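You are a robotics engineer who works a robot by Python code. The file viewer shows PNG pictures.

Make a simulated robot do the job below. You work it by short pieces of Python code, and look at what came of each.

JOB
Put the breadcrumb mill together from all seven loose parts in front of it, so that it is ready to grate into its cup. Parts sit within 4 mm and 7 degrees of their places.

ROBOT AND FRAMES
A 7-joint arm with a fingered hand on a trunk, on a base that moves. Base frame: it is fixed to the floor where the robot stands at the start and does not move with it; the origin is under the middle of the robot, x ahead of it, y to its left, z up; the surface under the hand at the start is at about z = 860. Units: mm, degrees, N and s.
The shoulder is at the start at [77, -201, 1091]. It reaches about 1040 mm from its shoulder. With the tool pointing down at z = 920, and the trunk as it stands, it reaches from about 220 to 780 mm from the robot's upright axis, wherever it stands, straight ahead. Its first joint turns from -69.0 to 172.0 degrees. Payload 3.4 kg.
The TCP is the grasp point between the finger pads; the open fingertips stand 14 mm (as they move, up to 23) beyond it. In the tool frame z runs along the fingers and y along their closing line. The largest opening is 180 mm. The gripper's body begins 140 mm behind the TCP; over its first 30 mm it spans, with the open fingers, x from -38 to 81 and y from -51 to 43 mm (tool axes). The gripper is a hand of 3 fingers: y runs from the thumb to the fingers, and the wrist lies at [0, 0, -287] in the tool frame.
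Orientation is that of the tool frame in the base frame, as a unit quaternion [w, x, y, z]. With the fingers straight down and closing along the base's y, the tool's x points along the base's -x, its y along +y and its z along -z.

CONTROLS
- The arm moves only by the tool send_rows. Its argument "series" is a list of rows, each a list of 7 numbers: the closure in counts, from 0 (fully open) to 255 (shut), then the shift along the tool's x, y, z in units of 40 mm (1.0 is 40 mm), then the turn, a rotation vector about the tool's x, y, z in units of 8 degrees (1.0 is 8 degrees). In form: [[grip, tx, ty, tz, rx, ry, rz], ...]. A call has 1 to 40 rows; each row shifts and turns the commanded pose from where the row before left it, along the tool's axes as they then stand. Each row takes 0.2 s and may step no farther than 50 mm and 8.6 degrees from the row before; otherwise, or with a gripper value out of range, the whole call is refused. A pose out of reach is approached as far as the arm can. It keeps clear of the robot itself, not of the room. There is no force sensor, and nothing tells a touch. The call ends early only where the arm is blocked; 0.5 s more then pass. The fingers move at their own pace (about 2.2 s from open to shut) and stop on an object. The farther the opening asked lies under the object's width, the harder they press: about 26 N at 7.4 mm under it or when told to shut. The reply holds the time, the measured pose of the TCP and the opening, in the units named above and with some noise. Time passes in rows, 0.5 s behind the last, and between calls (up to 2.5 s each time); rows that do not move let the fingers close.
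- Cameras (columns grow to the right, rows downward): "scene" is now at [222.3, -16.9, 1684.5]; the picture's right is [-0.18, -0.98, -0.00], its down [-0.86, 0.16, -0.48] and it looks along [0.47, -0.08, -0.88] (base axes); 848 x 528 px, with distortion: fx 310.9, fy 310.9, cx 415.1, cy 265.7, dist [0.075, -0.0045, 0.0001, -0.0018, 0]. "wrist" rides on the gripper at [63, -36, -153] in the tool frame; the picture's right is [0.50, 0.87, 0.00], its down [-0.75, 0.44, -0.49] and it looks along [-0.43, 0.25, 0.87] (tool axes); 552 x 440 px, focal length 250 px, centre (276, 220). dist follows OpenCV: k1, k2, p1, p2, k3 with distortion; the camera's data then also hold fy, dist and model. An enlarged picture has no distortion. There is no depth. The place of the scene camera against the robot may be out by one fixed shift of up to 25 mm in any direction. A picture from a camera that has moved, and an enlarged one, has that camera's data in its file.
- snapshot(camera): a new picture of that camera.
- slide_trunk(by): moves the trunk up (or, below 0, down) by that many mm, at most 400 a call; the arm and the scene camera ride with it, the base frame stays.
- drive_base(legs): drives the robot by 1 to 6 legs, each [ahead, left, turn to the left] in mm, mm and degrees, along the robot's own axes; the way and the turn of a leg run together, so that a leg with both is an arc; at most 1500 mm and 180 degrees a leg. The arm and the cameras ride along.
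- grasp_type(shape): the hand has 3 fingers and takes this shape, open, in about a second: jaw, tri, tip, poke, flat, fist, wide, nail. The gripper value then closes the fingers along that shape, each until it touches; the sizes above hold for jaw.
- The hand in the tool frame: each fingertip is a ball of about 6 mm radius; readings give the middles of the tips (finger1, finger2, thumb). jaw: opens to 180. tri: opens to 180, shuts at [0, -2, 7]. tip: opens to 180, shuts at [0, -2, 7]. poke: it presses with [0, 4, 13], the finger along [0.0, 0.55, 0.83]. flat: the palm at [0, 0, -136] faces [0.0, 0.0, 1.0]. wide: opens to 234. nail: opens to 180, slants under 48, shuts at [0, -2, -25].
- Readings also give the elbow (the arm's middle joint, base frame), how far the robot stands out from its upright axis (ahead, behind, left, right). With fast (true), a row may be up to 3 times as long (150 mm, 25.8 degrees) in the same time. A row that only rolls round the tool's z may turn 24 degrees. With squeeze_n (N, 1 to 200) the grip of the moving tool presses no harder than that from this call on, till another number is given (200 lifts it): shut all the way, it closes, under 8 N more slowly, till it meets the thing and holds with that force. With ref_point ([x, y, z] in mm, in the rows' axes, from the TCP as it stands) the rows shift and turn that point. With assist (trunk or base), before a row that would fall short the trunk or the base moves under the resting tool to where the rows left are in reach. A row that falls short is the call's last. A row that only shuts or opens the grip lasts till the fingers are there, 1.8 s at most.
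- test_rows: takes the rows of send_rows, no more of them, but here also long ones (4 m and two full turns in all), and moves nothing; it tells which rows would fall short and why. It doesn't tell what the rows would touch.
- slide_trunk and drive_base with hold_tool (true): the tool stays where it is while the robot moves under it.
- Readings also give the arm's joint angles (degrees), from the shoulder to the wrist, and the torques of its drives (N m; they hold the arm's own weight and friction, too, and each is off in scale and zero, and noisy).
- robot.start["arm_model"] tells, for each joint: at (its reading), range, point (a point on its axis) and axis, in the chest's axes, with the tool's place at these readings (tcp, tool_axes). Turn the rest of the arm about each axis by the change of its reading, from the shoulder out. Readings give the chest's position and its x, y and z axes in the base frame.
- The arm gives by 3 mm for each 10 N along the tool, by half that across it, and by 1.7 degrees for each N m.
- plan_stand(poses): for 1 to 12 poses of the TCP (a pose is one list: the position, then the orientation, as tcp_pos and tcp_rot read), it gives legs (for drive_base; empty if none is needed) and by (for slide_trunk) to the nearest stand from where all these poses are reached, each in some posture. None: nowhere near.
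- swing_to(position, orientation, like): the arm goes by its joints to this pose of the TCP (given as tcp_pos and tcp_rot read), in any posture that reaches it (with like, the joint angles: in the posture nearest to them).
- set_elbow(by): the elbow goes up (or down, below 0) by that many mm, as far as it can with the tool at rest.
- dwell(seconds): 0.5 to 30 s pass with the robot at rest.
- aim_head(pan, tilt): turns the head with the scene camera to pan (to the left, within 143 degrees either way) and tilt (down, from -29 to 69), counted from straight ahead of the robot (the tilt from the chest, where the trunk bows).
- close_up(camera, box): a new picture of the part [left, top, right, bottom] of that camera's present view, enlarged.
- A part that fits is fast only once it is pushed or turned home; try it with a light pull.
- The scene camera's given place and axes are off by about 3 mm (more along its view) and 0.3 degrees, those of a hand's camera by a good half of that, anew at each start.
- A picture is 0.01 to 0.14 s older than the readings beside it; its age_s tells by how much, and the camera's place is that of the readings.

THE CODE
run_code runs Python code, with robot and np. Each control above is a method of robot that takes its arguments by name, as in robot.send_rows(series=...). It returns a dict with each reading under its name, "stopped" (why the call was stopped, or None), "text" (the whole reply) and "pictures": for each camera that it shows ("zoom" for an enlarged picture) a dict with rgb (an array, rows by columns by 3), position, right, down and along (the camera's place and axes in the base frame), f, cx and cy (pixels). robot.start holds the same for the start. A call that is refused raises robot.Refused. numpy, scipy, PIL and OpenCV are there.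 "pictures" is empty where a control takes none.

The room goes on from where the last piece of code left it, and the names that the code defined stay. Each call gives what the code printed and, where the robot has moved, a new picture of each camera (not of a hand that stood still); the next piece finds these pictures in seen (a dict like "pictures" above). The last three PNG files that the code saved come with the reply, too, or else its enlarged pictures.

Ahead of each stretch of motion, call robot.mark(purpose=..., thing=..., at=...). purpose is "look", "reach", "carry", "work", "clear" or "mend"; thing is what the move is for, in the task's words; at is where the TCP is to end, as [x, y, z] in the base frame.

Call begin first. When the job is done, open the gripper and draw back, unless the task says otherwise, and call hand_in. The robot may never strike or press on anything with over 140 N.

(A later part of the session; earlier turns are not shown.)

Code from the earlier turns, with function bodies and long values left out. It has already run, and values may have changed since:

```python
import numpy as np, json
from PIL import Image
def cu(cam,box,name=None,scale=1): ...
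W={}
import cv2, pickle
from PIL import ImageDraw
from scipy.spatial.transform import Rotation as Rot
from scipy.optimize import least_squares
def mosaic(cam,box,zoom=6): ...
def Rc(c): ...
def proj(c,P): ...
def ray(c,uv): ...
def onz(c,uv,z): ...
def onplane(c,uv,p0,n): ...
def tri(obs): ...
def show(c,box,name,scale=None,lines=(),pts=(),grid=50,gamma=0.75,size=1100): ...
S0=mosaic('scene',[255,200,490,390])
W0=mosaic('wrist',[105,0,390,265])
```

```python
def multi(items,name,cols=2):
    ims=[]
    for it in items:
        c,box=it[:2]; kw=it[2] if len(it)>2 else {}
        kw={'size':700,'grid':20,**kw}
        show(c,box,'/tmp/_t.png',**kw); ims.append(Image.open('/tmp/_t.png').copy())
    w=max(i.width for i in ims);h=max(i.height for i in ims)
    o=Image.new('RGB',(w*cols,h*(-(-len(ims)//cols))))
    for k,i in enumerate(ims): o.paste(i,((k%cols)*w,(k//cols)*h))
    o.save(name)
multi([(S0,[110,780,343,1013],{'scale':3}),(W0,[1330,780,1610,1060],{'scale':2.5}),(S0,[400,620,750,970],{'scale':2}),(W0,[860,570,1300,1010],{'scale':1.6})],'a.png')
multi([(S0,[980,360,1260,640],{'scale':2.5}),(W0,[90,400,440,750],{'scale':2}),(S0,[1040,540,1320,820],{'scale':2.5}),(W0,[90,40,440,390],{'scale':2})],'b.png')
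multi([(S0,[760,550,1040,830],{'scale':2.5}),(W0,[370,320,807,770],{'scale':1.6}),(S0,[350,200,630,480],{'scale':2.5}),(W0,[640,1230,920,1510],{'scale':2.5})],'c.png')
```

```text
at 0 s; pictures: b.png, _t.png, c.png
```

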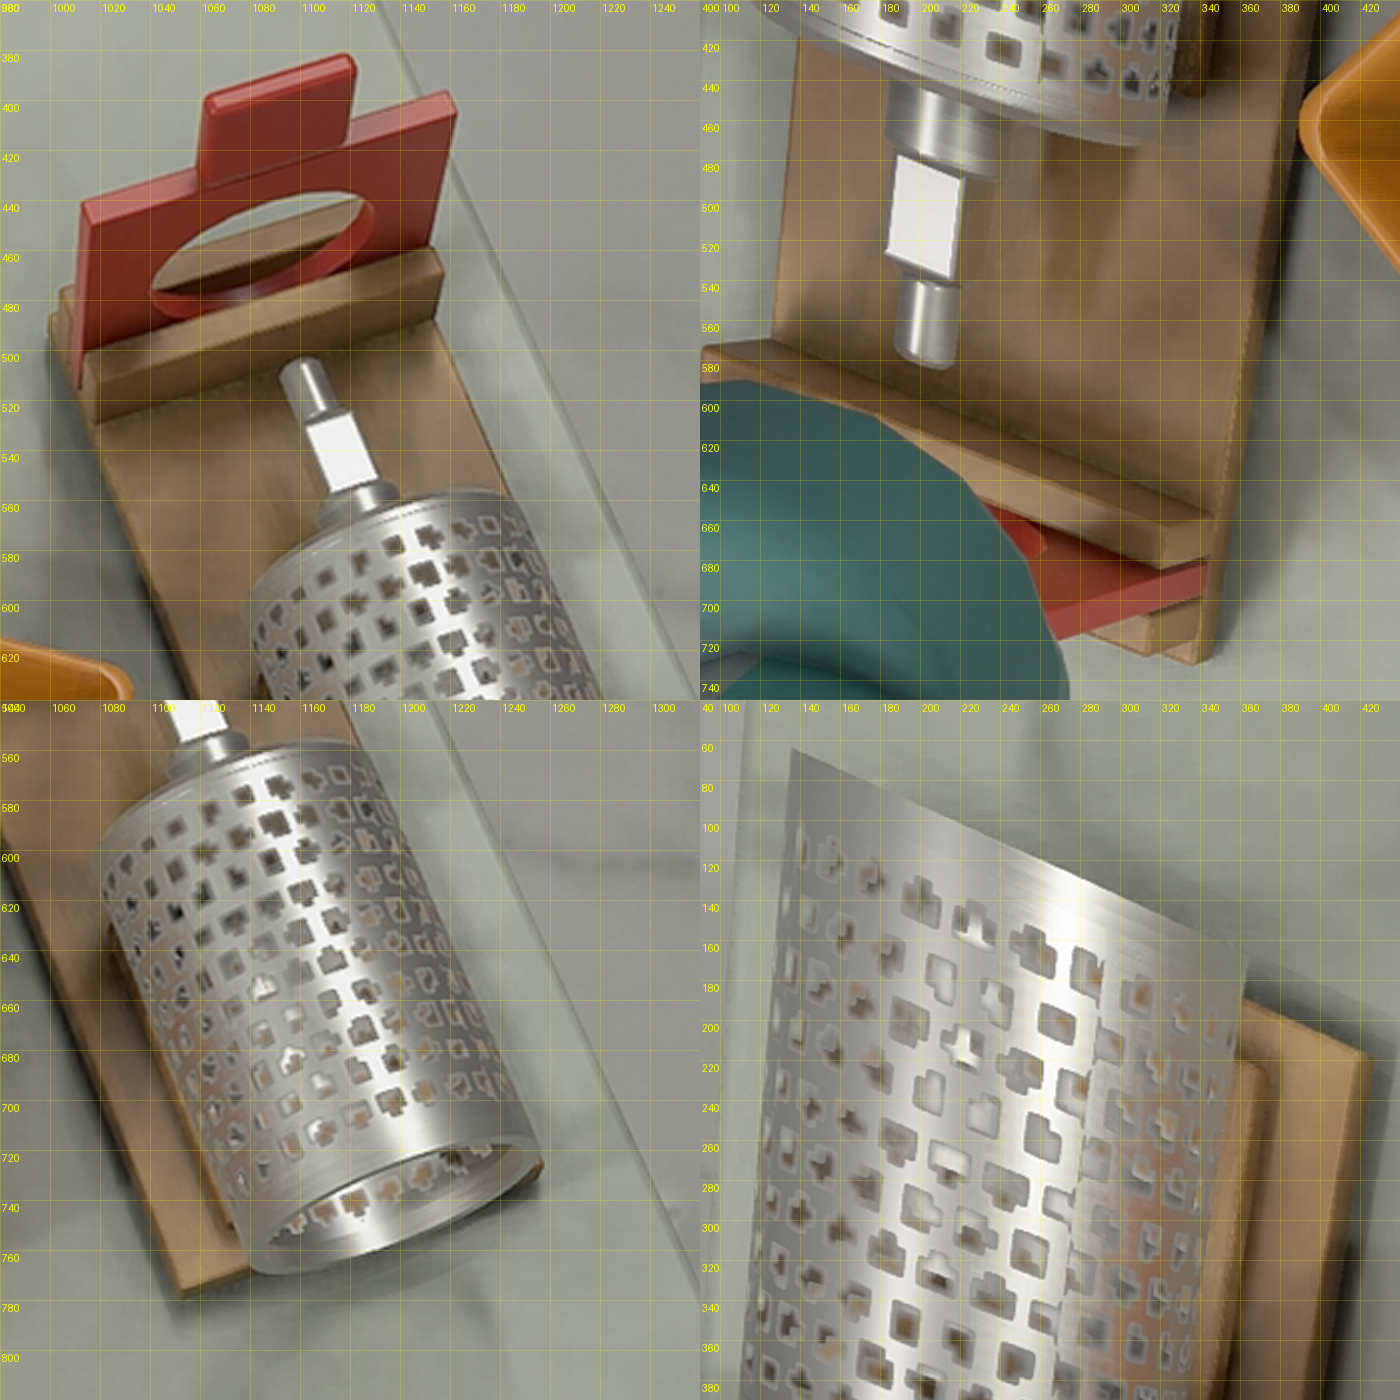

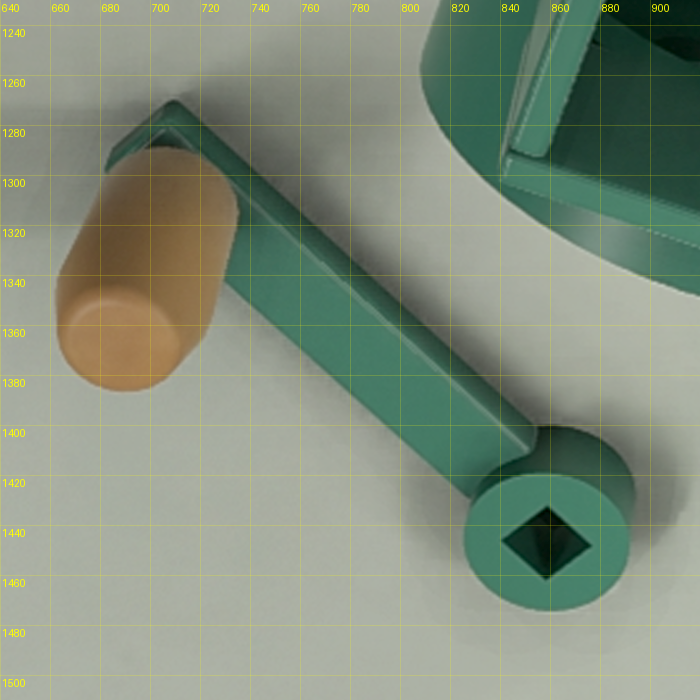

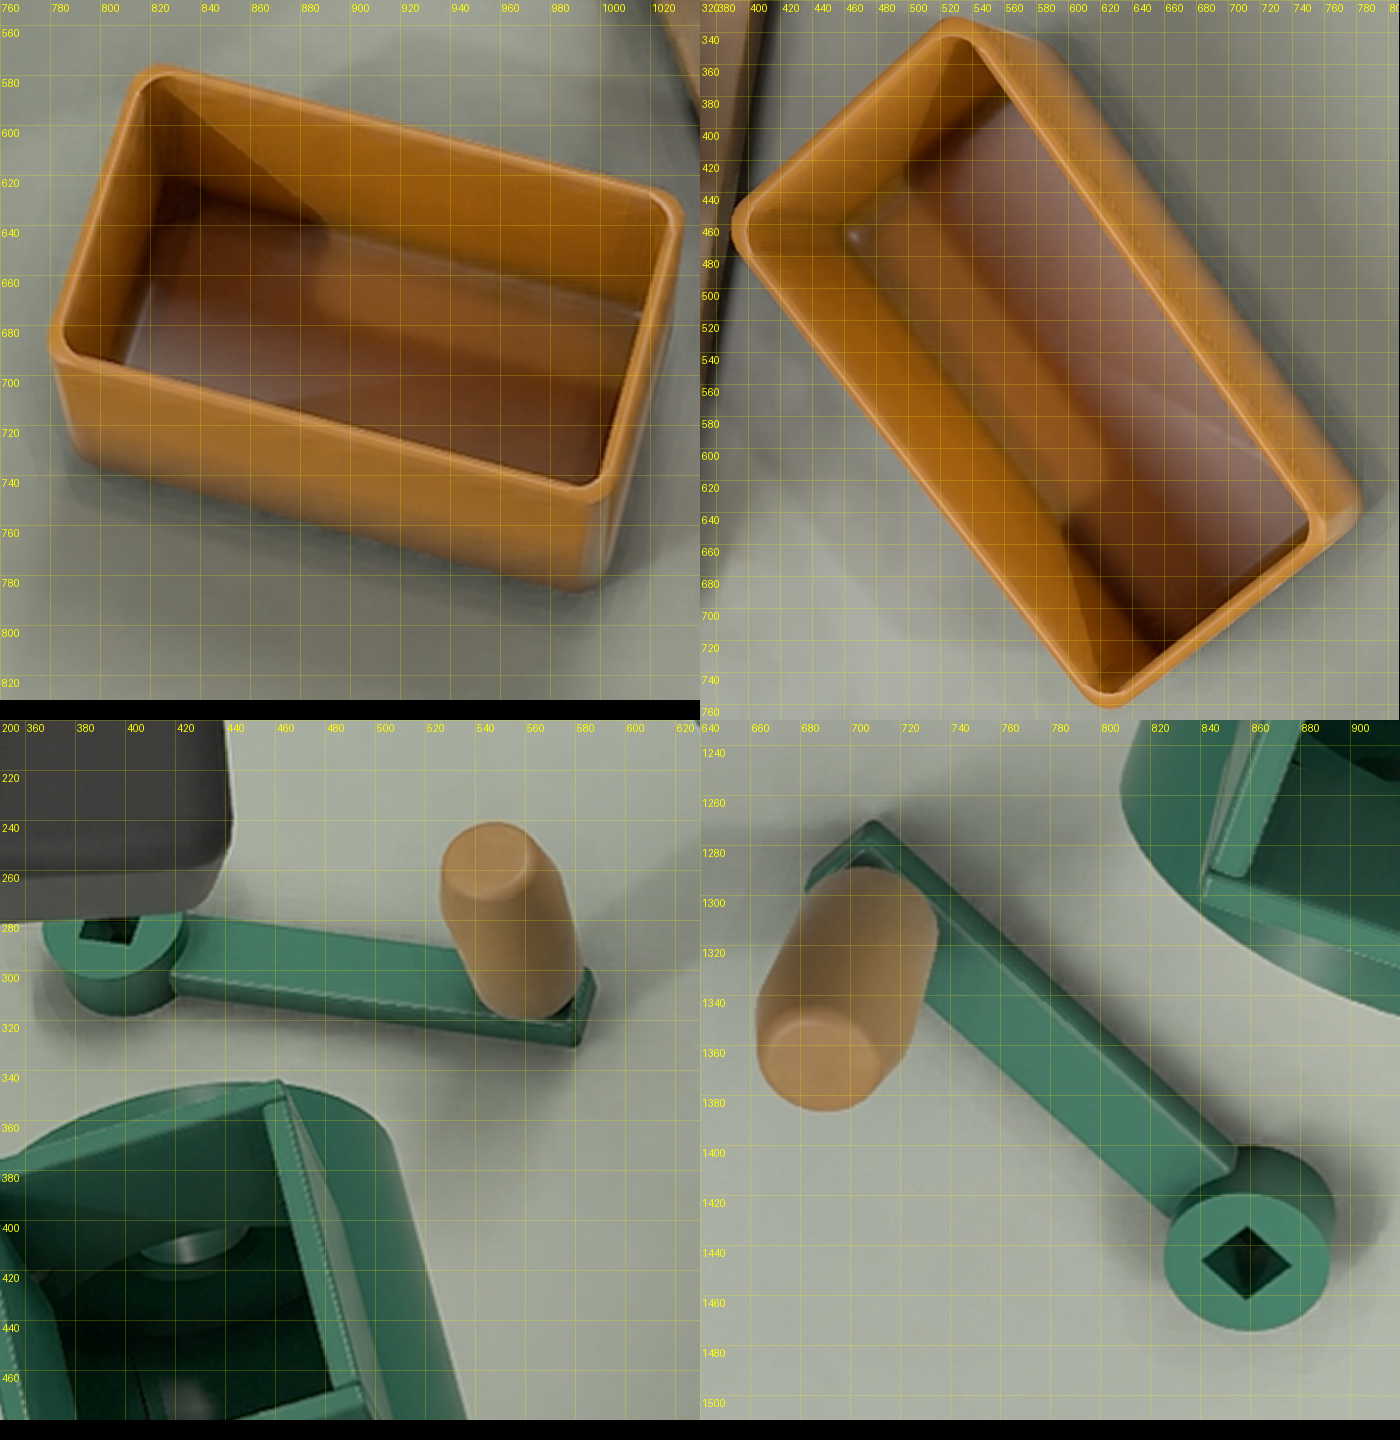

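View /workdir/runs/start0/a.png

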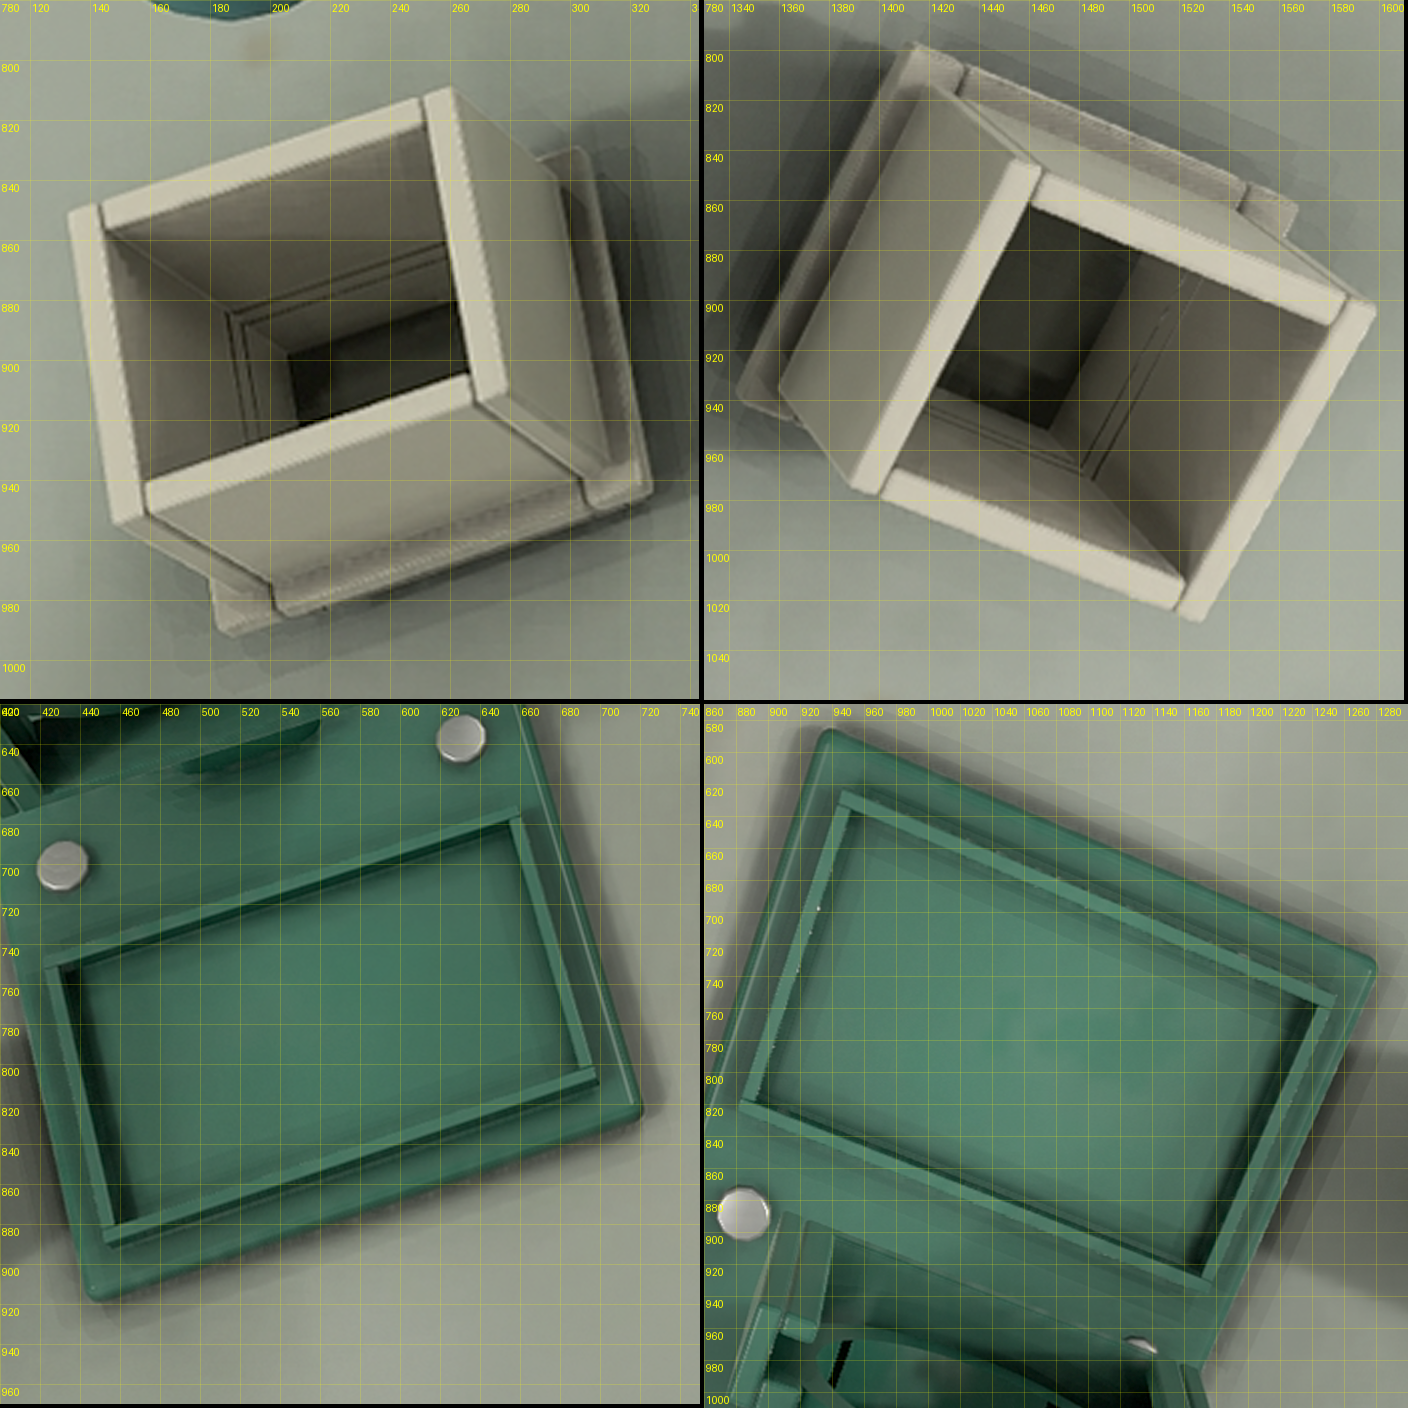

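```python
def multi(items,name,cols=2):
    ims=[]
    for it in items:
        c,box=it[:2]; kw=it[2] if len(it)>2 else {}
        kw={'size':700,'grid':20,**kw}
        show(c,box,'/tmp/_t.bmp',**kw); ims.append(Image.open('/tmp/_t.bmp').copy())
    w=max(i.width for i in ims);h=max(i.height for i in ims)
    o=Image.new('RGB',(w*cols,h*(-(-len(ims)//cols))))
    for k,i in enumerate(ims): o.paste(i,((k%cols)*w,(k//cols)*h))
    o.save(name)
OBS={
'thFL':{'S0':(341.7,388.3),'W0':(1017.6,1346.4)},'thFR':{'S0':(455.4,355.1),'W0':(857.6,1293.6)},
'thNL':{'S0':(366.6,502),'W0':(1090,1180)},'thNR':{'S0':(483.1,467.7),'W0':(922.8,1120)},
'scFR':{'S0':(598,523.4),'W0':(832.4,1044)},'scNR':{'S0':(630.6,637.1),'W0':(884.8,888.4)},
'hoFL':{'S0':(145.7,857),'W0':(1522.8,1011.6)},'hoFR':{'S0':(252,820.7),'W0':(1406.8,967.2)},
'hoNL':{'S0':(158,941.3),'W0':(1580.4,910)},'hoNR':{'S0':(266.3,904.3),'W0':(1460.4,861.2)},
'hfNR':{'S0':(327.3,942.7),'W0':(1413.2,798)},'hfFR':{'S0':(305.3,829),'W0':(1344.4,939.2)},
'trFL':{'S0':(421.5,746.5),'W0':(1176.9,937.5)},'trFR':{'S0':(658.5,670.5),'W0':(881.9,822.5)},
'trNL':{'S0':(452.5,888),'W0':(1255.6,753.1)},'trNR':{'S0':(698.5,806),'W0':(946.9,624.4)},
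'sqFL':{'S0':(1102,531.2),'W0':(215.5,538.5)},'sqFR':{'S0':(1120,525.6),'W0':(183.5,526)},
'sqNL':{'S0':(1112.4,556.8),'W0':(221,490.5)},'sqNR':{'S0':(1131.2,551.2),'W0':(188.5,477.5)},
'bdNL':{'S0':(1112.4,778),'W0':(423,217.5)},
'crNL':{'S0':(381.6,286.8),'W0':(876.4,1448.4)},'crNR':{'S0':(402.4,289.6),'W0':(858.8,1432.4)},
'crH':{'S0':(544.4,256.4),'W0':(687.6,1366.4)},'stain':{'S0':(195.3,796.7),'W0':(1399.8,1063.9)},
'postRN':{'S0':(320+810/3.5,330+797/3.5),'W0':(780+349/2.5,860+252/2.5)},
'postRF':{'S0':(320+776/3.5,330+700/3.5),'W0':(780+316/2.5,860+365/2.5)},
'postLN':{'S0':(320+197/3.5,330+985/3.5),'W0':(780+957/2.5,860+481/2.5)},
'postLF':{'S0':(320+180/3.5,330+882/3.5),'W0':(780+907/2.5,860+582/2.5)},
}
def adj(c,dp,dr):
    c=dict(c); R=Rot.from_rotvec(np.radians(dr)).as_matrix()
    c['position']=c['position']+dp
    for k in('right','down','along'): c[k]=R@c[k]
    return c
def res(x):
    s=adj(S0,x[:3],x[3:6]); r=[]
    for k,o in OBS.items():
        P,_=tri([(s,o['S0']),(W0,o['W0'])])
        r+=list((proj(s,P)[0]-o['S0'])/0.7)+list((proj(W0,P)[0]-o['W0'])/0.7)
        if k=='stain': r.append((P[2]-860)/3)
    return np.r_[r,x[:3]/15,x[3:6]/0.3]
sol=least_squares(res,np.zeros(6)); print(sol.x,np.sqrt(np.mean(sol.fun**2)))
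S0a=adj(S0,sol.x[:3],sol.x[3:])
PT={}
for k,o in OBS.items():
    PT[k],e=tri([(S0a,o['S0']),(W0,o['W0'])]); print(k,PT[k],e)
```

```text
[ -5.04  -6.14 -11.55  -0.15   0.15  -0.12] 0.4092208098306223
thFL [ 583.56  137.87 1067.39] [0.13, 0.13]
thFR [ 591.11   95.9  1065.97] [0.01, 0.01]
thNL [ 534.27  129.73 1068.64] [0.12, 0.12]
thNR [ 540.74   87.93 1068.5 ] [0.19, 0.19]
scFR [605.6   72.48 874.58] [0.06, 0.06]
scNR [547.05  63.28 872.57] [0.02, 0.02]
hoFL [464.9  256.69 929.35] [0.19, 0.19]
hoFR [471.6  214.48 931.52] [0.09, 0.09]
hoNL [430.43 251.36 929.08] [0.11, 0.11]
hoNR [437.27 209.49 929.67] [0.05, 0.05]
hfNR [431.16 200.26 880.91] [0.31, 0.31]
hfFR [480.39 207.6  883.47] [0.19, 0.19]
trFL [509.45 158.01 880.  ] [0.29, 0.29]
trFR [527.02  52.11 877.04] [0.06, 0.06]
trNL [445.96 148.46 876.19] [0.01, 0.01]
trNR [463.27  41.95 873.61] [0.14, 0.14]
sqFL [ 548.15 -154.83  900.87] [0.07, 0.07]
sqFR [ 549.31 -163.46  901.44] [0.09, 0.09]
sqNL [ 534.95 -156.68  901.1 ] [0.03, 0.03]
sqNR [ 536.36 -165.75  900.75] [0.08, 0.08]
bdNL [ 445.87 -139.56  864.81] [0.07, 0.07]
crNL [753.55 166.94 877.25] [0.14, 0.14]
crNR [748.61 156.35 879.43] [0.06, 0.06]
crH [719.1   77.81 933.46] [0.06, 0.06]
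stain [511.43 261.66 859.87] [0.37, 0.37]
postRN [ 518.56   72.34 1030.84] [0.12, 0.12]
postRF [ 529.9    74.79 1032.26] [0.08, 0.08]
postLN [ 508.04  137.04 1031.98] [0.02, 0.02]
postLF [ 519.23  137.92 1033.94] [0.02, 0.02]
at 0 s; pictures: none, as the robot has not moved
```

```python
def q2R(q): return Rot.from_quat([q[1],q[2],q[3],q[0]]).as_matrix()
def R2q(R):
    q=Rot.from_matrix(R).as_quat(); return [float(q[3]),float(q[0]),float(q[1]),float(q[2])]
def circ(c,n,r,k=48):
    n=np.array(n,float);n/=np.linalg.norm(n);a=np.cross(n,[0,0,1] if abs(n[2])<.9 else [1,0,0]);a/=np.linalg.norm(a);b=np.cross(n,a)
    t=np.linspace(0,2*np.pi,k+1);return np.array(c)+r*(np.outer(np.cos(t),a)+np.outer(np.sin(t),b))
st=robot.start
Rt=q2R(st['tcp_rot']);pt=np.array(st['tcp_pos'])
tips=[pt+Rt@np.array(t) for t in st['fingertips']]
Wf=mosaic('wrist',[0,60,552,440],zoom=3)
def balls(c,tips,r=6): return [circ(t,t-c['position'],r) for t in tips]
show(Wf,[0,0,1656,1140],'a.png',lines=balls(Wf,tips),grid=100,size=1400)
show(S0a,[0,0,900,850],'b.png',lines=balls(S0a,tips),grid=100,size=1300)
print(tips)
```

```text
[array([ 393.99,  128.1 , 1237.27]), array([ 560.09,  127.8 , 1237.23]), array([ 476.98,  -16.7 , 1236.7 ])]
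at 0 s; pictures: a.png, b.png
```

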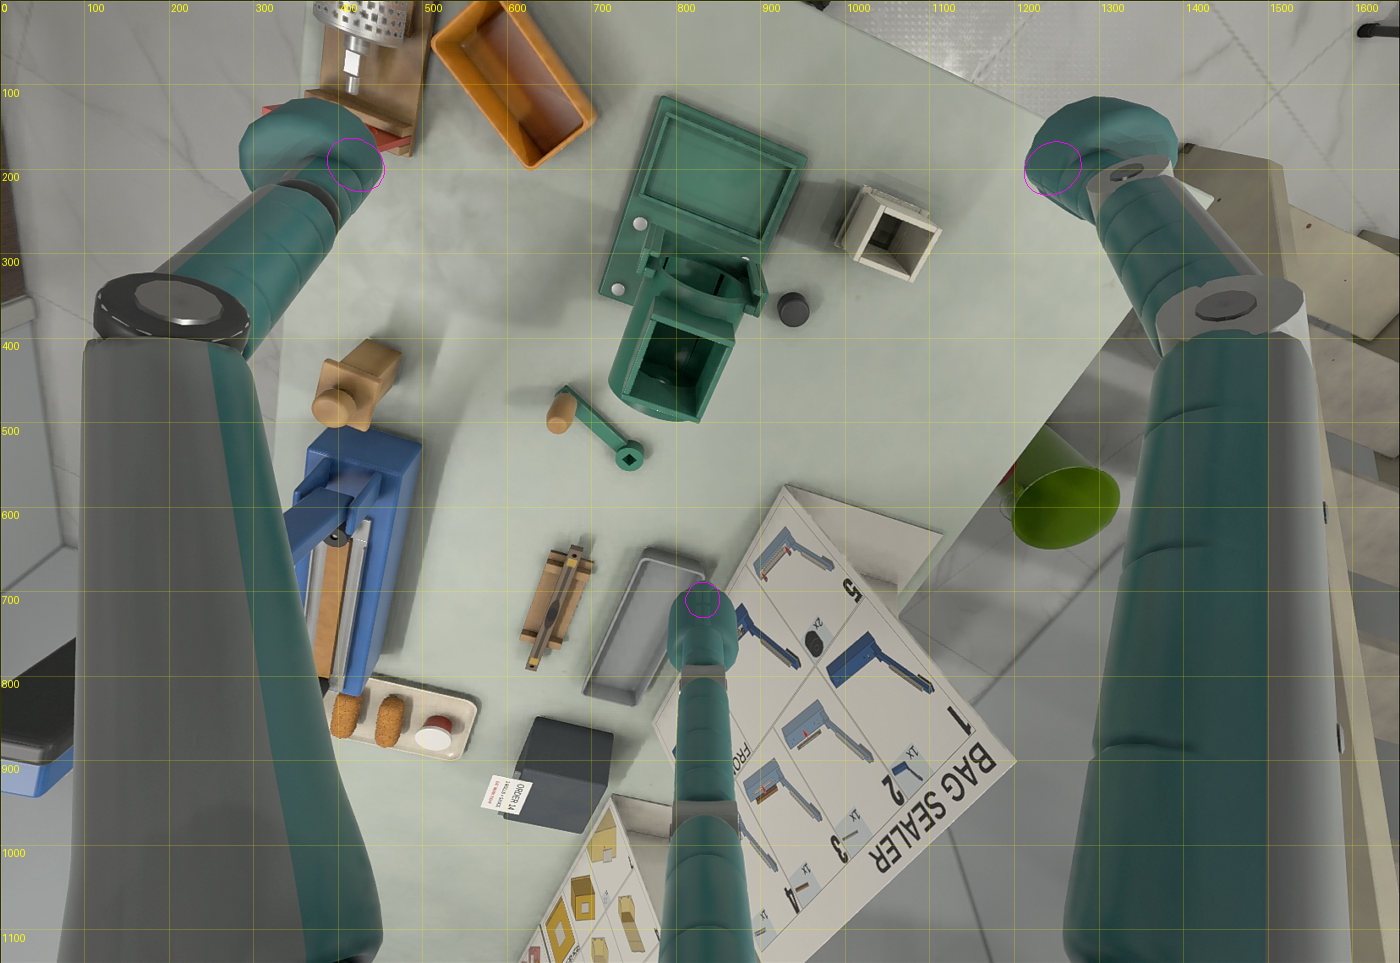

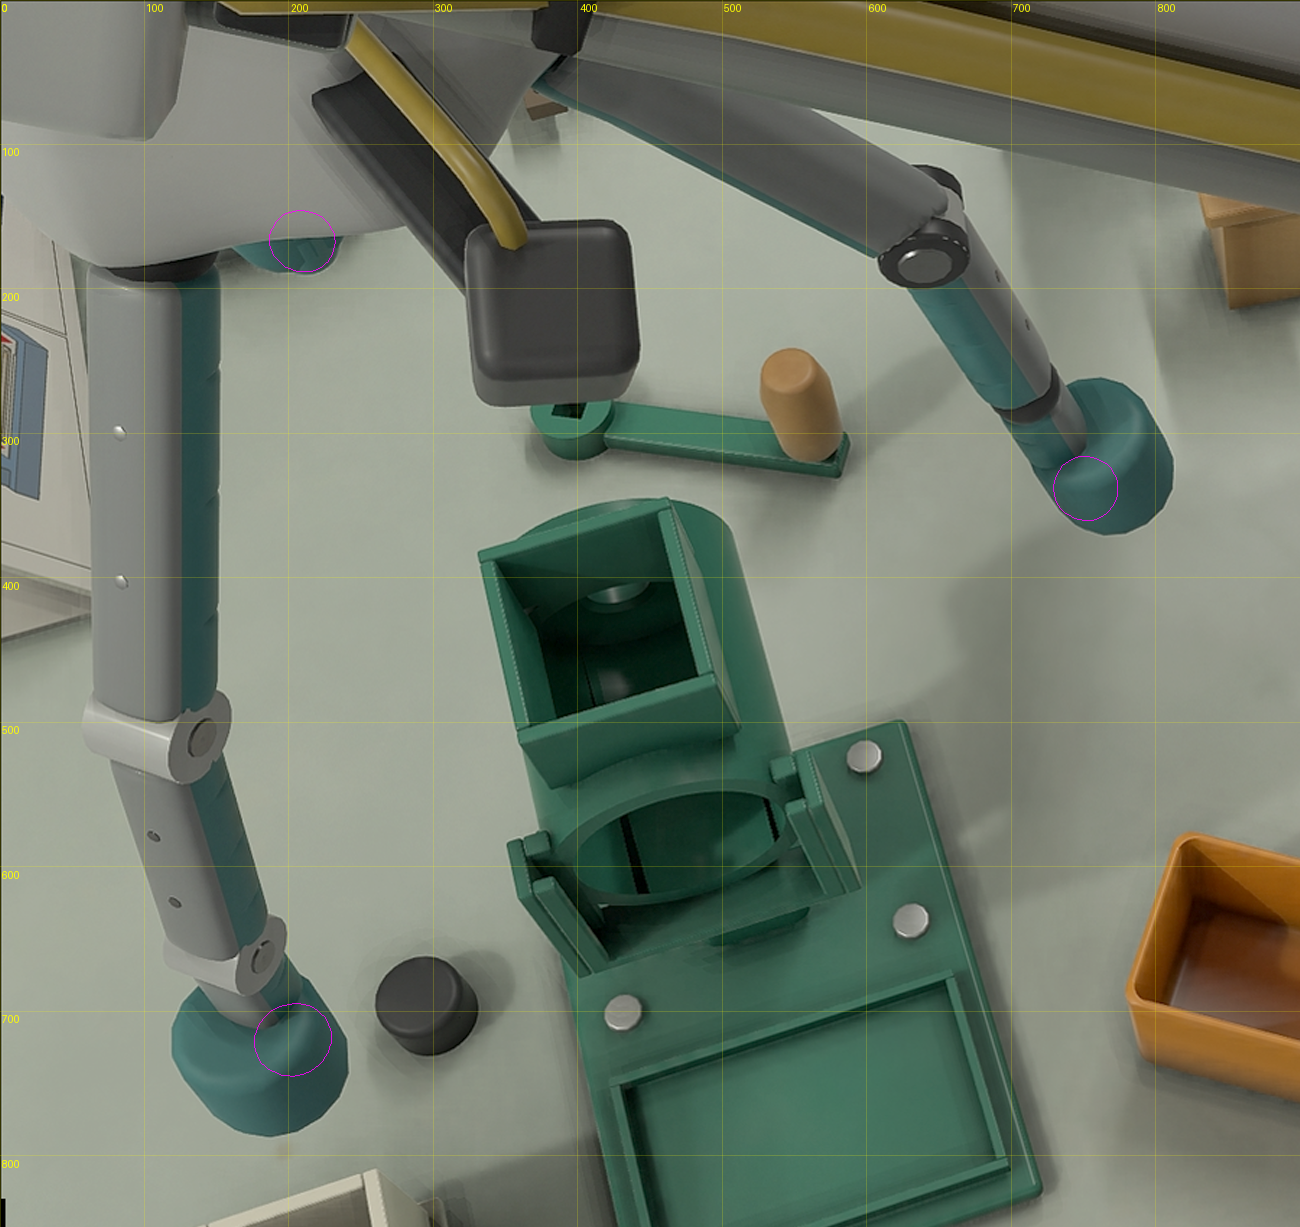

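```python
Wa=mosaic('wrist',[80,85,172,200]);Wb=mosaic('wrist',[395,85,520,200]);Wc=mosaic('wrist',[235,275,327,400])
multi([(Wa,[0,0,560,690],{'lines':balls(Wa,tips),'grid':50}),(Wb,[0,0,750,690],{'lines':balls(Wb,tips),'grid':50}),(Wc,[0,0,552,750],{'lines':balls(Wc,tips),'grid':50}),(S0a,[60,460,320,800],{'lines':balls(S0a,tips)})],'a.png')
Wd=mosaic('wrist',[120,310,280,440],zoom=6)
Image.fromarray(Wd['rgb']).rotate(180).save('b.png')
Sd=mosaic('scene',[120,90,420,300],zoom=4)
Image.fromarray(Sd['rgb']).save('c.png')
```

```text
at 0 s; pictures: a.png, b.png, c.png
```

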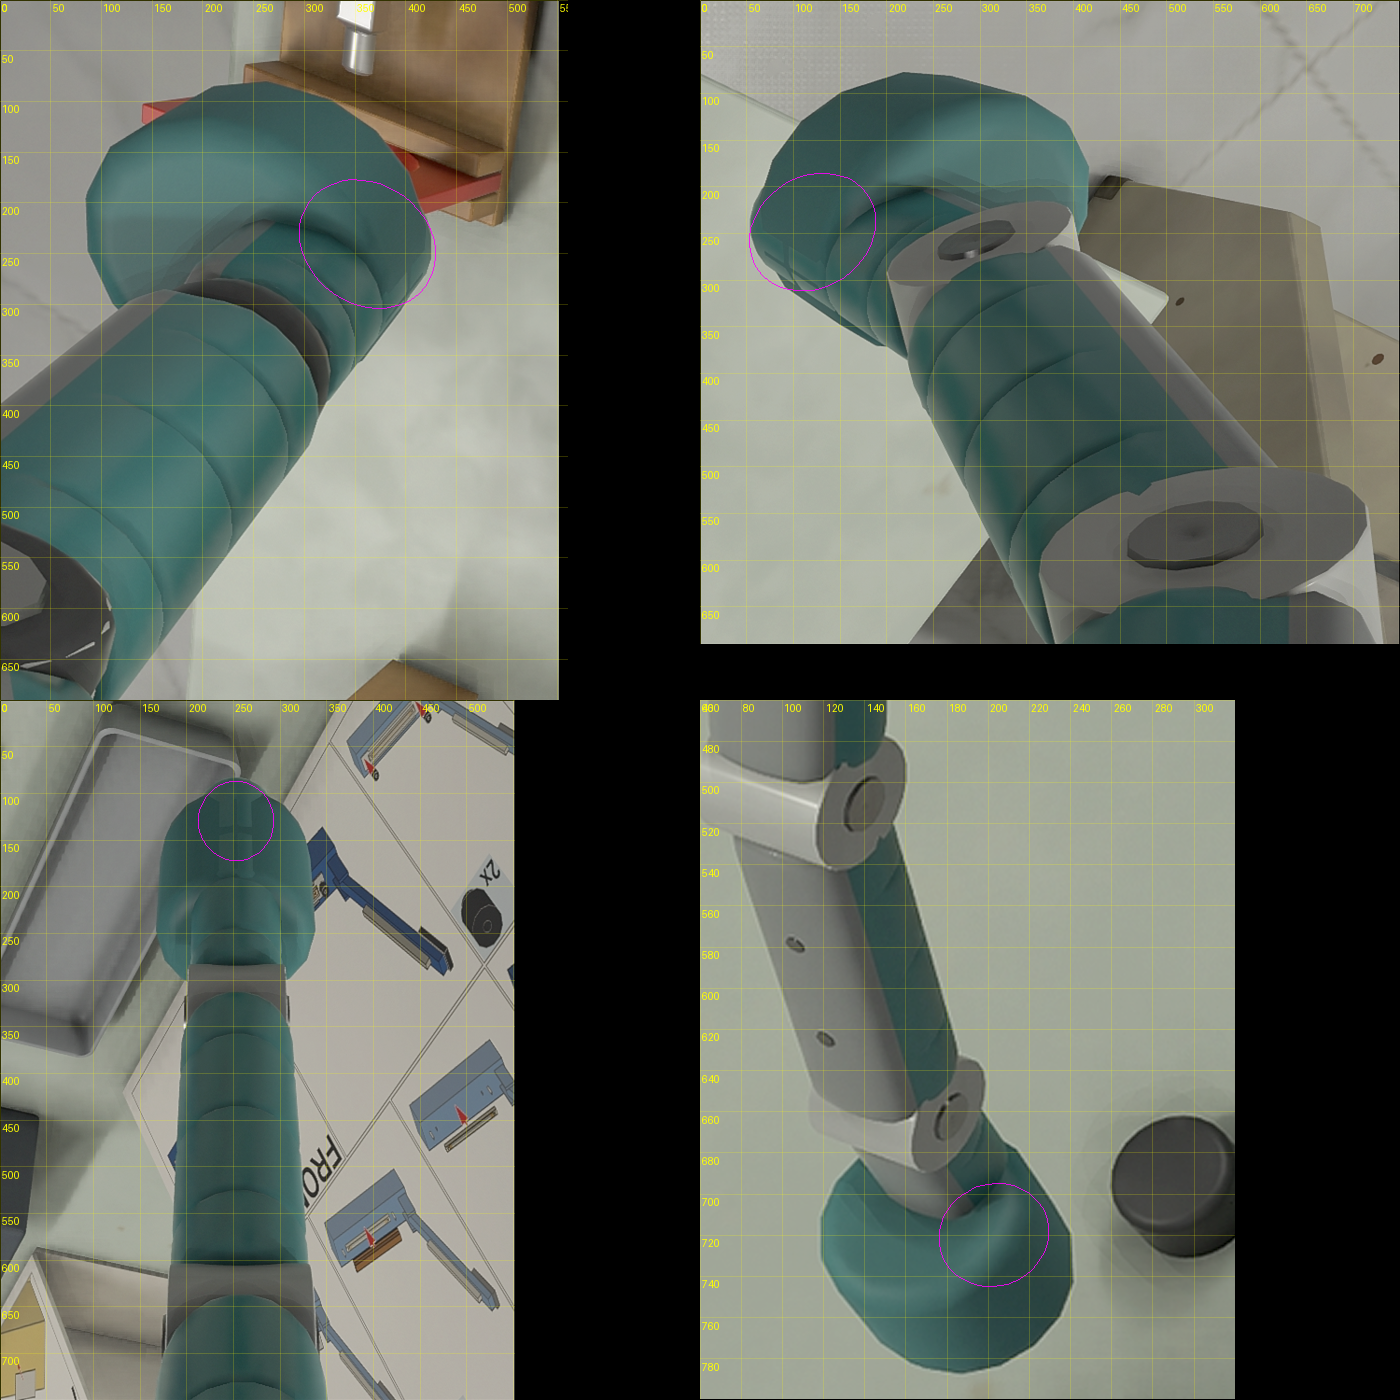

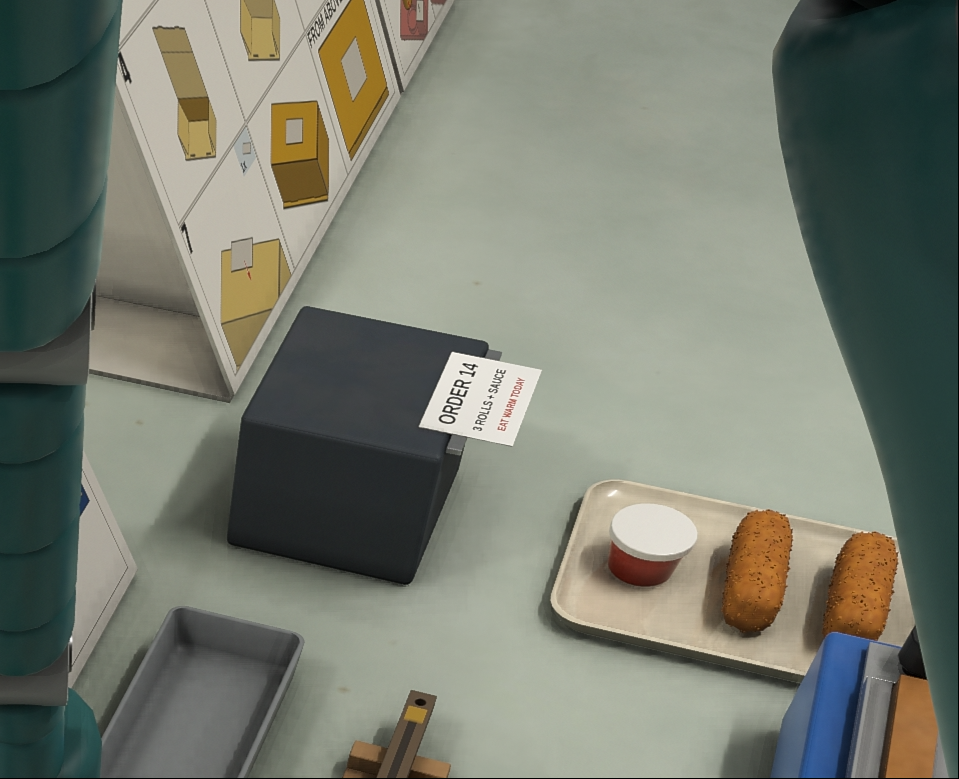

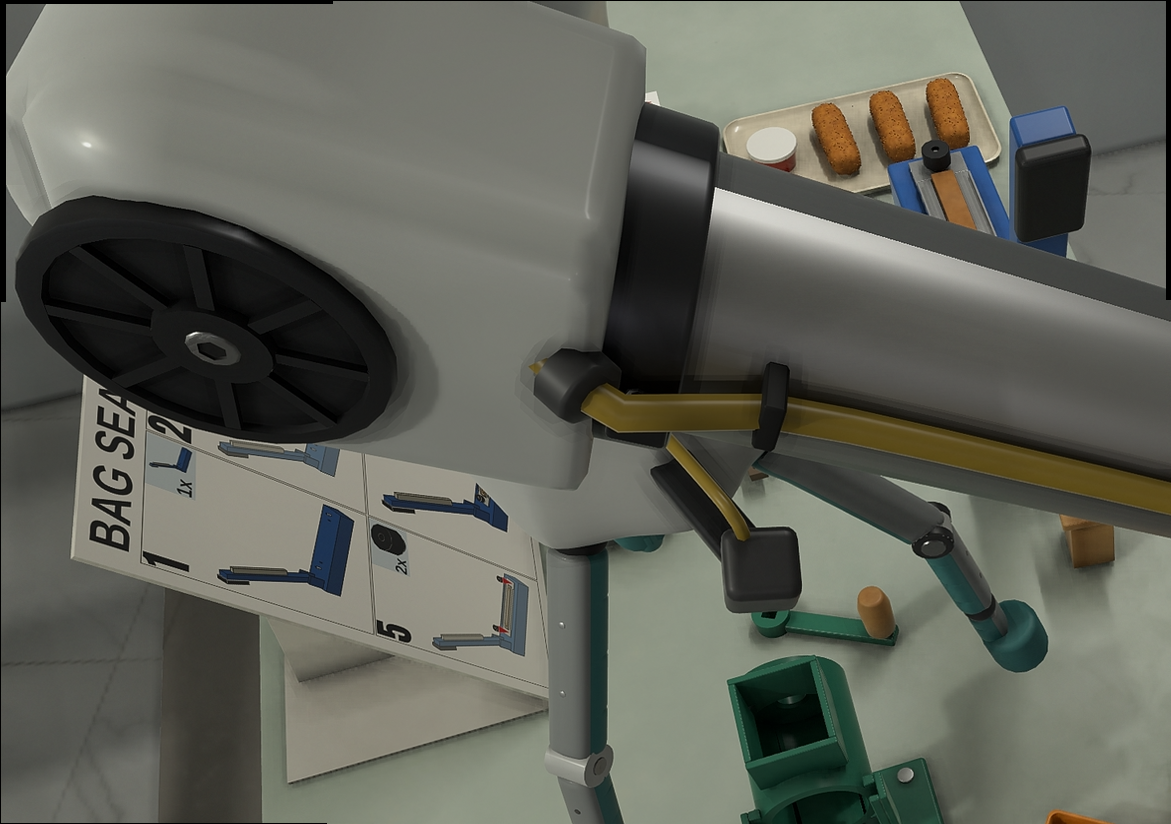

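```python
Sf=mosaic('scene',[0,0,848,528],zoom=2)
Sfa=adj(Sf,sol.x[:3],sol.x[3:])
def ortho(c,z,xr,yr,s,name=None,grid=100,gamma=0.75):
    # picture up = +x, left = +y
    xs=np.arange(xr[1],xr[0],-1/s);ys=np.arange(yr[1],yr[0],-1/s)
    X,Y=np.meshgrid(xs,ys,indexing='ij')
    P=np.c_[X.ravel(),Y.ravel(),np.full(X.size,z)]
    uv=proj(c,P); uv[((P-c['position'])@Rc(c)[2])<1]=-10
    uv=uv.reshape(*X.shape,2).astype(np.float32)
    a=cv2.remap(c['rgb'],uv[...,0],uv[...,1],cv2.INTER_CUBIC)
    a=(255*(a/255.)**gamma).astype(np.uint8)
    im=Image.fromarray(a);d=ImageDraw.Draw(im,'RGBA')
    for x in range(-(-xr[0]//grid)*grid,xr[1],grid):
        d.line([(0,(xr[1]-x)*s),(im.width,(xr[1]-x)*s)],fill=(255,255,0,70));d.text((2,(xr[1]-x)*s),'x%d'%x,fill=(255,255,0,255))
    for y in range(-(-yr[0]//grid)*grid,yr[1],grid):
        d.line([((yr[1]-y)*s,0),((yr[1]-y)*s,im.height)],fill=(255,255,0,70));d.text(((yr[1]-y)*s,2),'y%d'%y,fill=(255,255,0,255))
    if name: im.save(name)
    return im
ortho(Sfa,0,(-400,2600),(-2200,1400),0.35,'a.png',grid=200)
ortho(Wf,860,(380,1500),(-300,700),1.1,'b.png',grid=50)
```

```text
at 0 s; pictures: a.png, b.png
```

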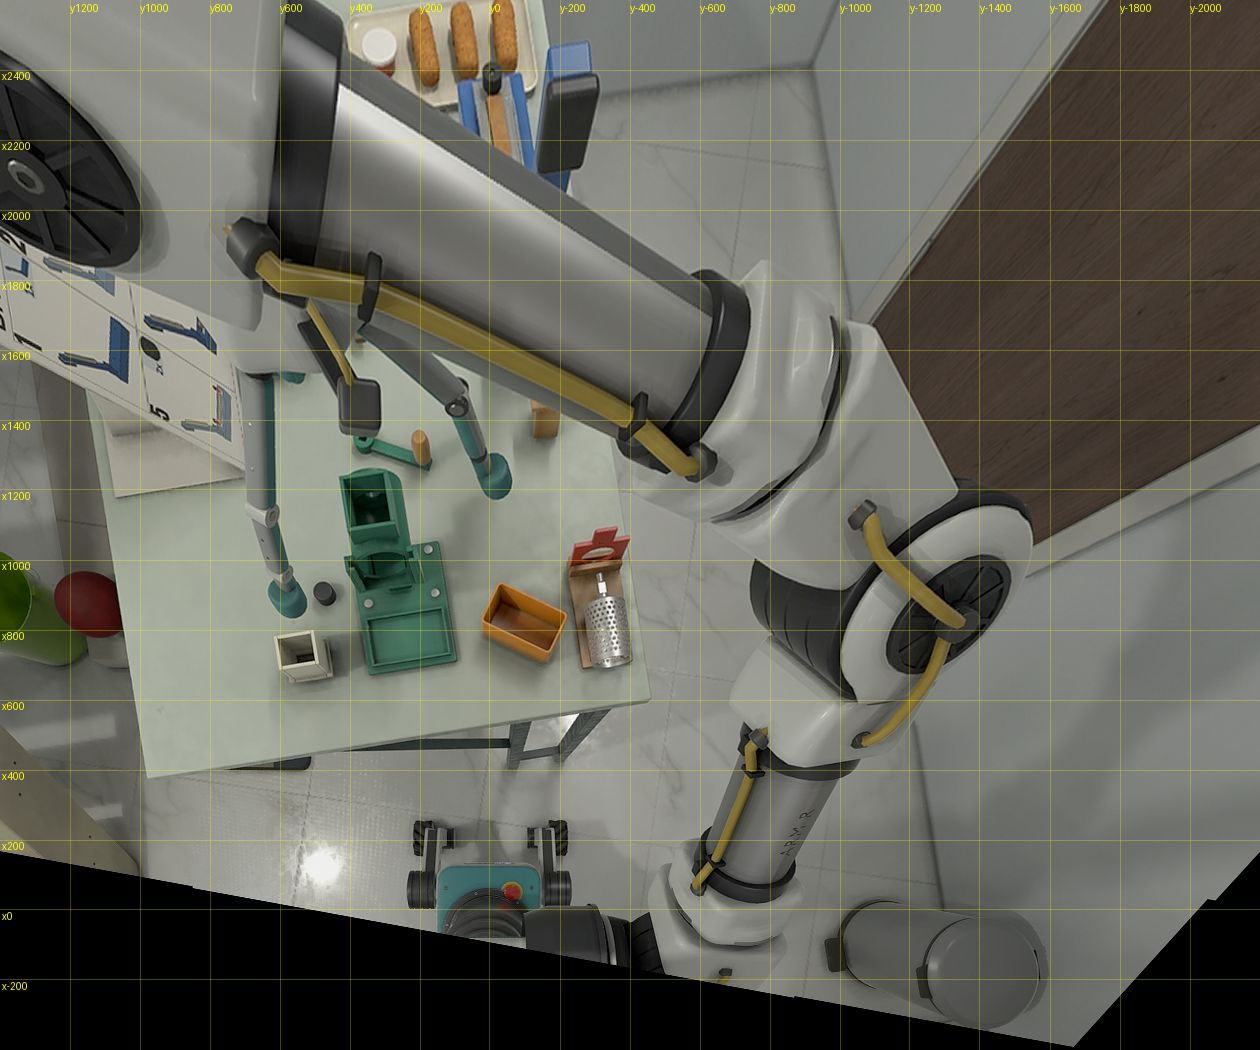

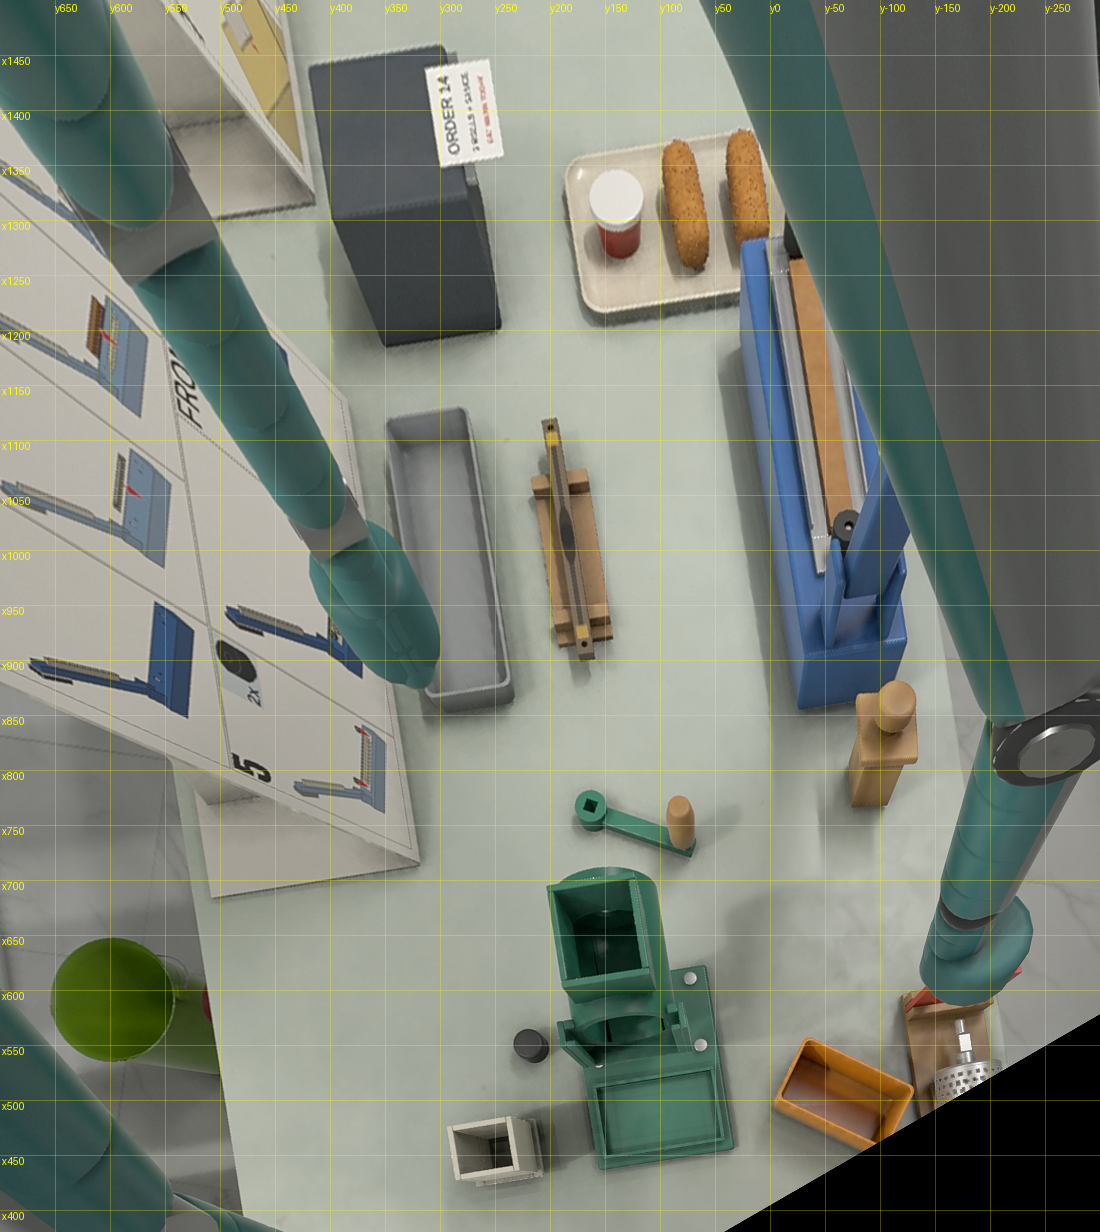

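```python
def UV(yaw): 
    a=np.radians(yaw); return np.array([np.cos(a),np.sin(a),0]),np.array([-np.sin(a),np.cos(a),0])
Z=np.array([0,0,1.])
def d_curve(c,C,uvs):
    q=proj(c,C); uvs=np.atleast_2d(uvs); a=q[:-1];b=q[1:];ab=b-a; out=[]
    for p in uvs:
        t=np.clip(((p-a)*ab).sum(1)/np.maximum((ab*ab).sum(1),1e-9),0,1); dd=p-(a+t[:,None]*ab); i=np.argmin((dd*dd).sum(1))
        out.append(np.sign(ab[i,0]*dd[i,1]-ab[i,1]*dd[i,0])*np.linalg.norm(dd[i]))
    return np.array(out)
def d_cyl(c,p0,ax,r,uvs):
    out=[]
    for p in np.atleast_2d(uvs):
        d=ray(c,p);n=np.cross(d,ax);n/=np.linalg.norm(n)
        out.append((abs(np.dot(n,p0-c['position']))-r)*c['f']/np.dot(p0-c['position'],Rc(c)[2]))
    return np.array(out)
def px(pts,o,s,off=(0,0)): return (np.array(pts,float)-off)/s+o
bS=px([(270,945),(290,895),(340,850),(400,815),(480,785),(560,767),(650,761),(720,772),(770,800),(783,835),(760,885),(700,930),(600,975),(500,1003),(400,1012),(320,1000),(280,975)],(320,330),3.5)
bW=px([(375,295),(400,272),(450,266),(530,280),(620,308),(700,342),(780,385),(840,435),(864,480),(850,505),(800,513),(720,502),(620,472),(520,428),(440,375),(390,330)],(780,860),2.5)
u,v=UV(9.2)
def r1(x):
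    C=circ(x[:3],u,x[3],200); return np.r_[d_curve(S0a,C,bS),d_curve(W0,C,bW)]
s1=least_squares(r1,[525,106,1005,28]);print('mouth',s1.x,np.std(s1.fun))
# outer barrel
oS=px([(660,160),(720,370),(790,630)],(320,330),3.5); oS2=px([(150,680),(180,820)],(320,330),3.5)
oW=px([(75,970),(150,760),(215,570)],(780,860),2.5); oW2=px([(872,600),(825,715)],(780,860),2.5)
eS=px([(140,148),(250,88),(400,54),(550,62),(640,108)],(320,330),3.5); eW=px([(72,1010),(110,1075),(200,1150),(350,1220),(480,1242)],(780,860),2.5)
def r2(x):
    p0=s1.x[:3]; C=circ(p0+u*x[1],u,x[0],200)
    return np.r_[d_cyl(S0a,p0,u,x[0],np.r_[oS,oS2]),d_cyl(W0,p0,u,x[0],np.r_[oW,oW2]),d_curve(S0a,C,eS),d_curve(W0,C,eW)]
s2=least_squares(r2,[32,85]);print('outer',s2.x,s2.fun)
# drum
dS=px([(246,1255),(262,1273),(310,1273),(380,1255),(460,1220),(520,1182),(535,1158)],(1040,540),2.5,(0,700))
dW=px([(792,749),(920,803),(1050,862),(1170,920),(1246,960)],(90,40),2,(700,700))
sS=px([(98,880),(150,1010),(215,1180),(390,800),(460,975),(525,1130)],(1040,540),2.5,(0,700))
sW=px([(790,770),(770,1020),(745,1330),(1243,990),(1220,1180),(1195,1370)],(90,40),2,(700,700))
fS=px([(105,835),(160,793),(230,757),(300,740),(350,742)],(1040,540),2.5,(0,700))
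fW=px([(790,30),(870,73),(980,115),(1070,140),(1130,146)],(90,400),2,(700,0))
def r3(x):
    a,_=UV(x[4]);p0=x[:3];C=circ(p0,a,x[3],200);C2=circ(p0+a*x[5],a,x[3],200)
    return np.r_[d_curve(S0a,C,dS),d_curve(W0,C,dW),d_cyl(S0a,p0,a,x[3],sS),d_cyl(W0,p0,a,x[3],sW),d_curve(S0a,C2,fS),d_curve(W0,C2,fW)]
s3=least_squares(r3,[450,-175,897,26,9,75]);print('drum',s3.x,np.std(s3.fun))
Om=s1.x[:3]
def M(P): P=np.array(P)-Om; return np.array([P@u,P@v,P[2]])
for k in PT: print(k,M(PT[k]))
a,b=UV(s3.x[4]); 
for nm,uv in dict(tip=(1101,503),).items(): 
    P=onz(S0a,uv,s3.x[2]+3.5); print(nm,(P-s3.x[:3])@a,(P-s3.x[:3])@b)
for k in('sqFL','sqFR','sqNL','sqNR'): print(k,(PT[k]-s3.x[:3])@a,(PT[k]-s3.x[:3])@b,PT[k][2]-s3.x[2])
```

```text
mouth [ 522.    106.   1011.83   27.71] 0.4559241312416355
outer [33.95 87.85] [ 0.29  0.85  0.33 -0.55 -0.2   1.18  0.34  0.72 -2.79 -1.43  0.6  -0.14 -0.22 -0.8  -1.68 -1.22  0.38  0.9   0.13  0.09]
drum [ 445.81 -174.75  894.91   26.99    8.3    77.89] 1.340921367729019
thFL [65.86 21.62 55.56]
thFR [ 66.61 -21.02  54.14]
thNL [15.91 21.46 56.81]
thNR [ 15.61 -20.83  56.67]
scFR [  77.17  -46.45 -137.25]
scNR [  17.9   -46.18 -139.26]
hoFL [-32.28 157.88 -82.48]
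hoFR [-32.41 115.15 -80.31]
hoNL [-67.15 158.13 -82.76]
hoNR [-67.09 115.71 -82.16]
hfNR [ -74.6   107.57 -130.92]
hfFR [ -24.83  106.95 -128.36]
trFL [  -4.07   53.35 -131.84]
trFR [  -3.66  -54.   -134.8 ]
trNL [ -68.27   54.07 -135.65]
trNR [ -68.21  -53.84 -138.22]
sqFL [ -15.88 -261.66 -110.97]
sqFR [ -16.12 -270.36 -110.39]
sqNL [ -29.22 -261.37 -110.73]
sqNR [ -29.27 -270.55 -111.08]
bdNL [-114.41 -230.23 -147.03]
crNL [ 238.31   23.14 -134.58]
crNR [ 231.75   13.48 -132.4 ]
crH [190.06 -59.34 -78.37]
stain [  14.45  155.35 -151.97]
postRN [ -8.78 -32.68  19.01]
postRF [  2.81 -32.07  20.43]
postLN [-8.81 32.87 20.15]
postLF [ 2.37 31.95 22.1 ]
tip 118.55683372398713 -0.286455992561698
sqFL 104.14605137270202 4.935034882983526 5.961518188983291
sqFR 104.04399764112301 -3.7724001661944793 6.53792036960931
sqNL 90.81053954024662 5.01644809043054 6.198436285535763
sqNR 90.89961294810408 -4.1630605981835265 5.842851873198697
at 0 s; pictures: none, as the robot has not moved
```

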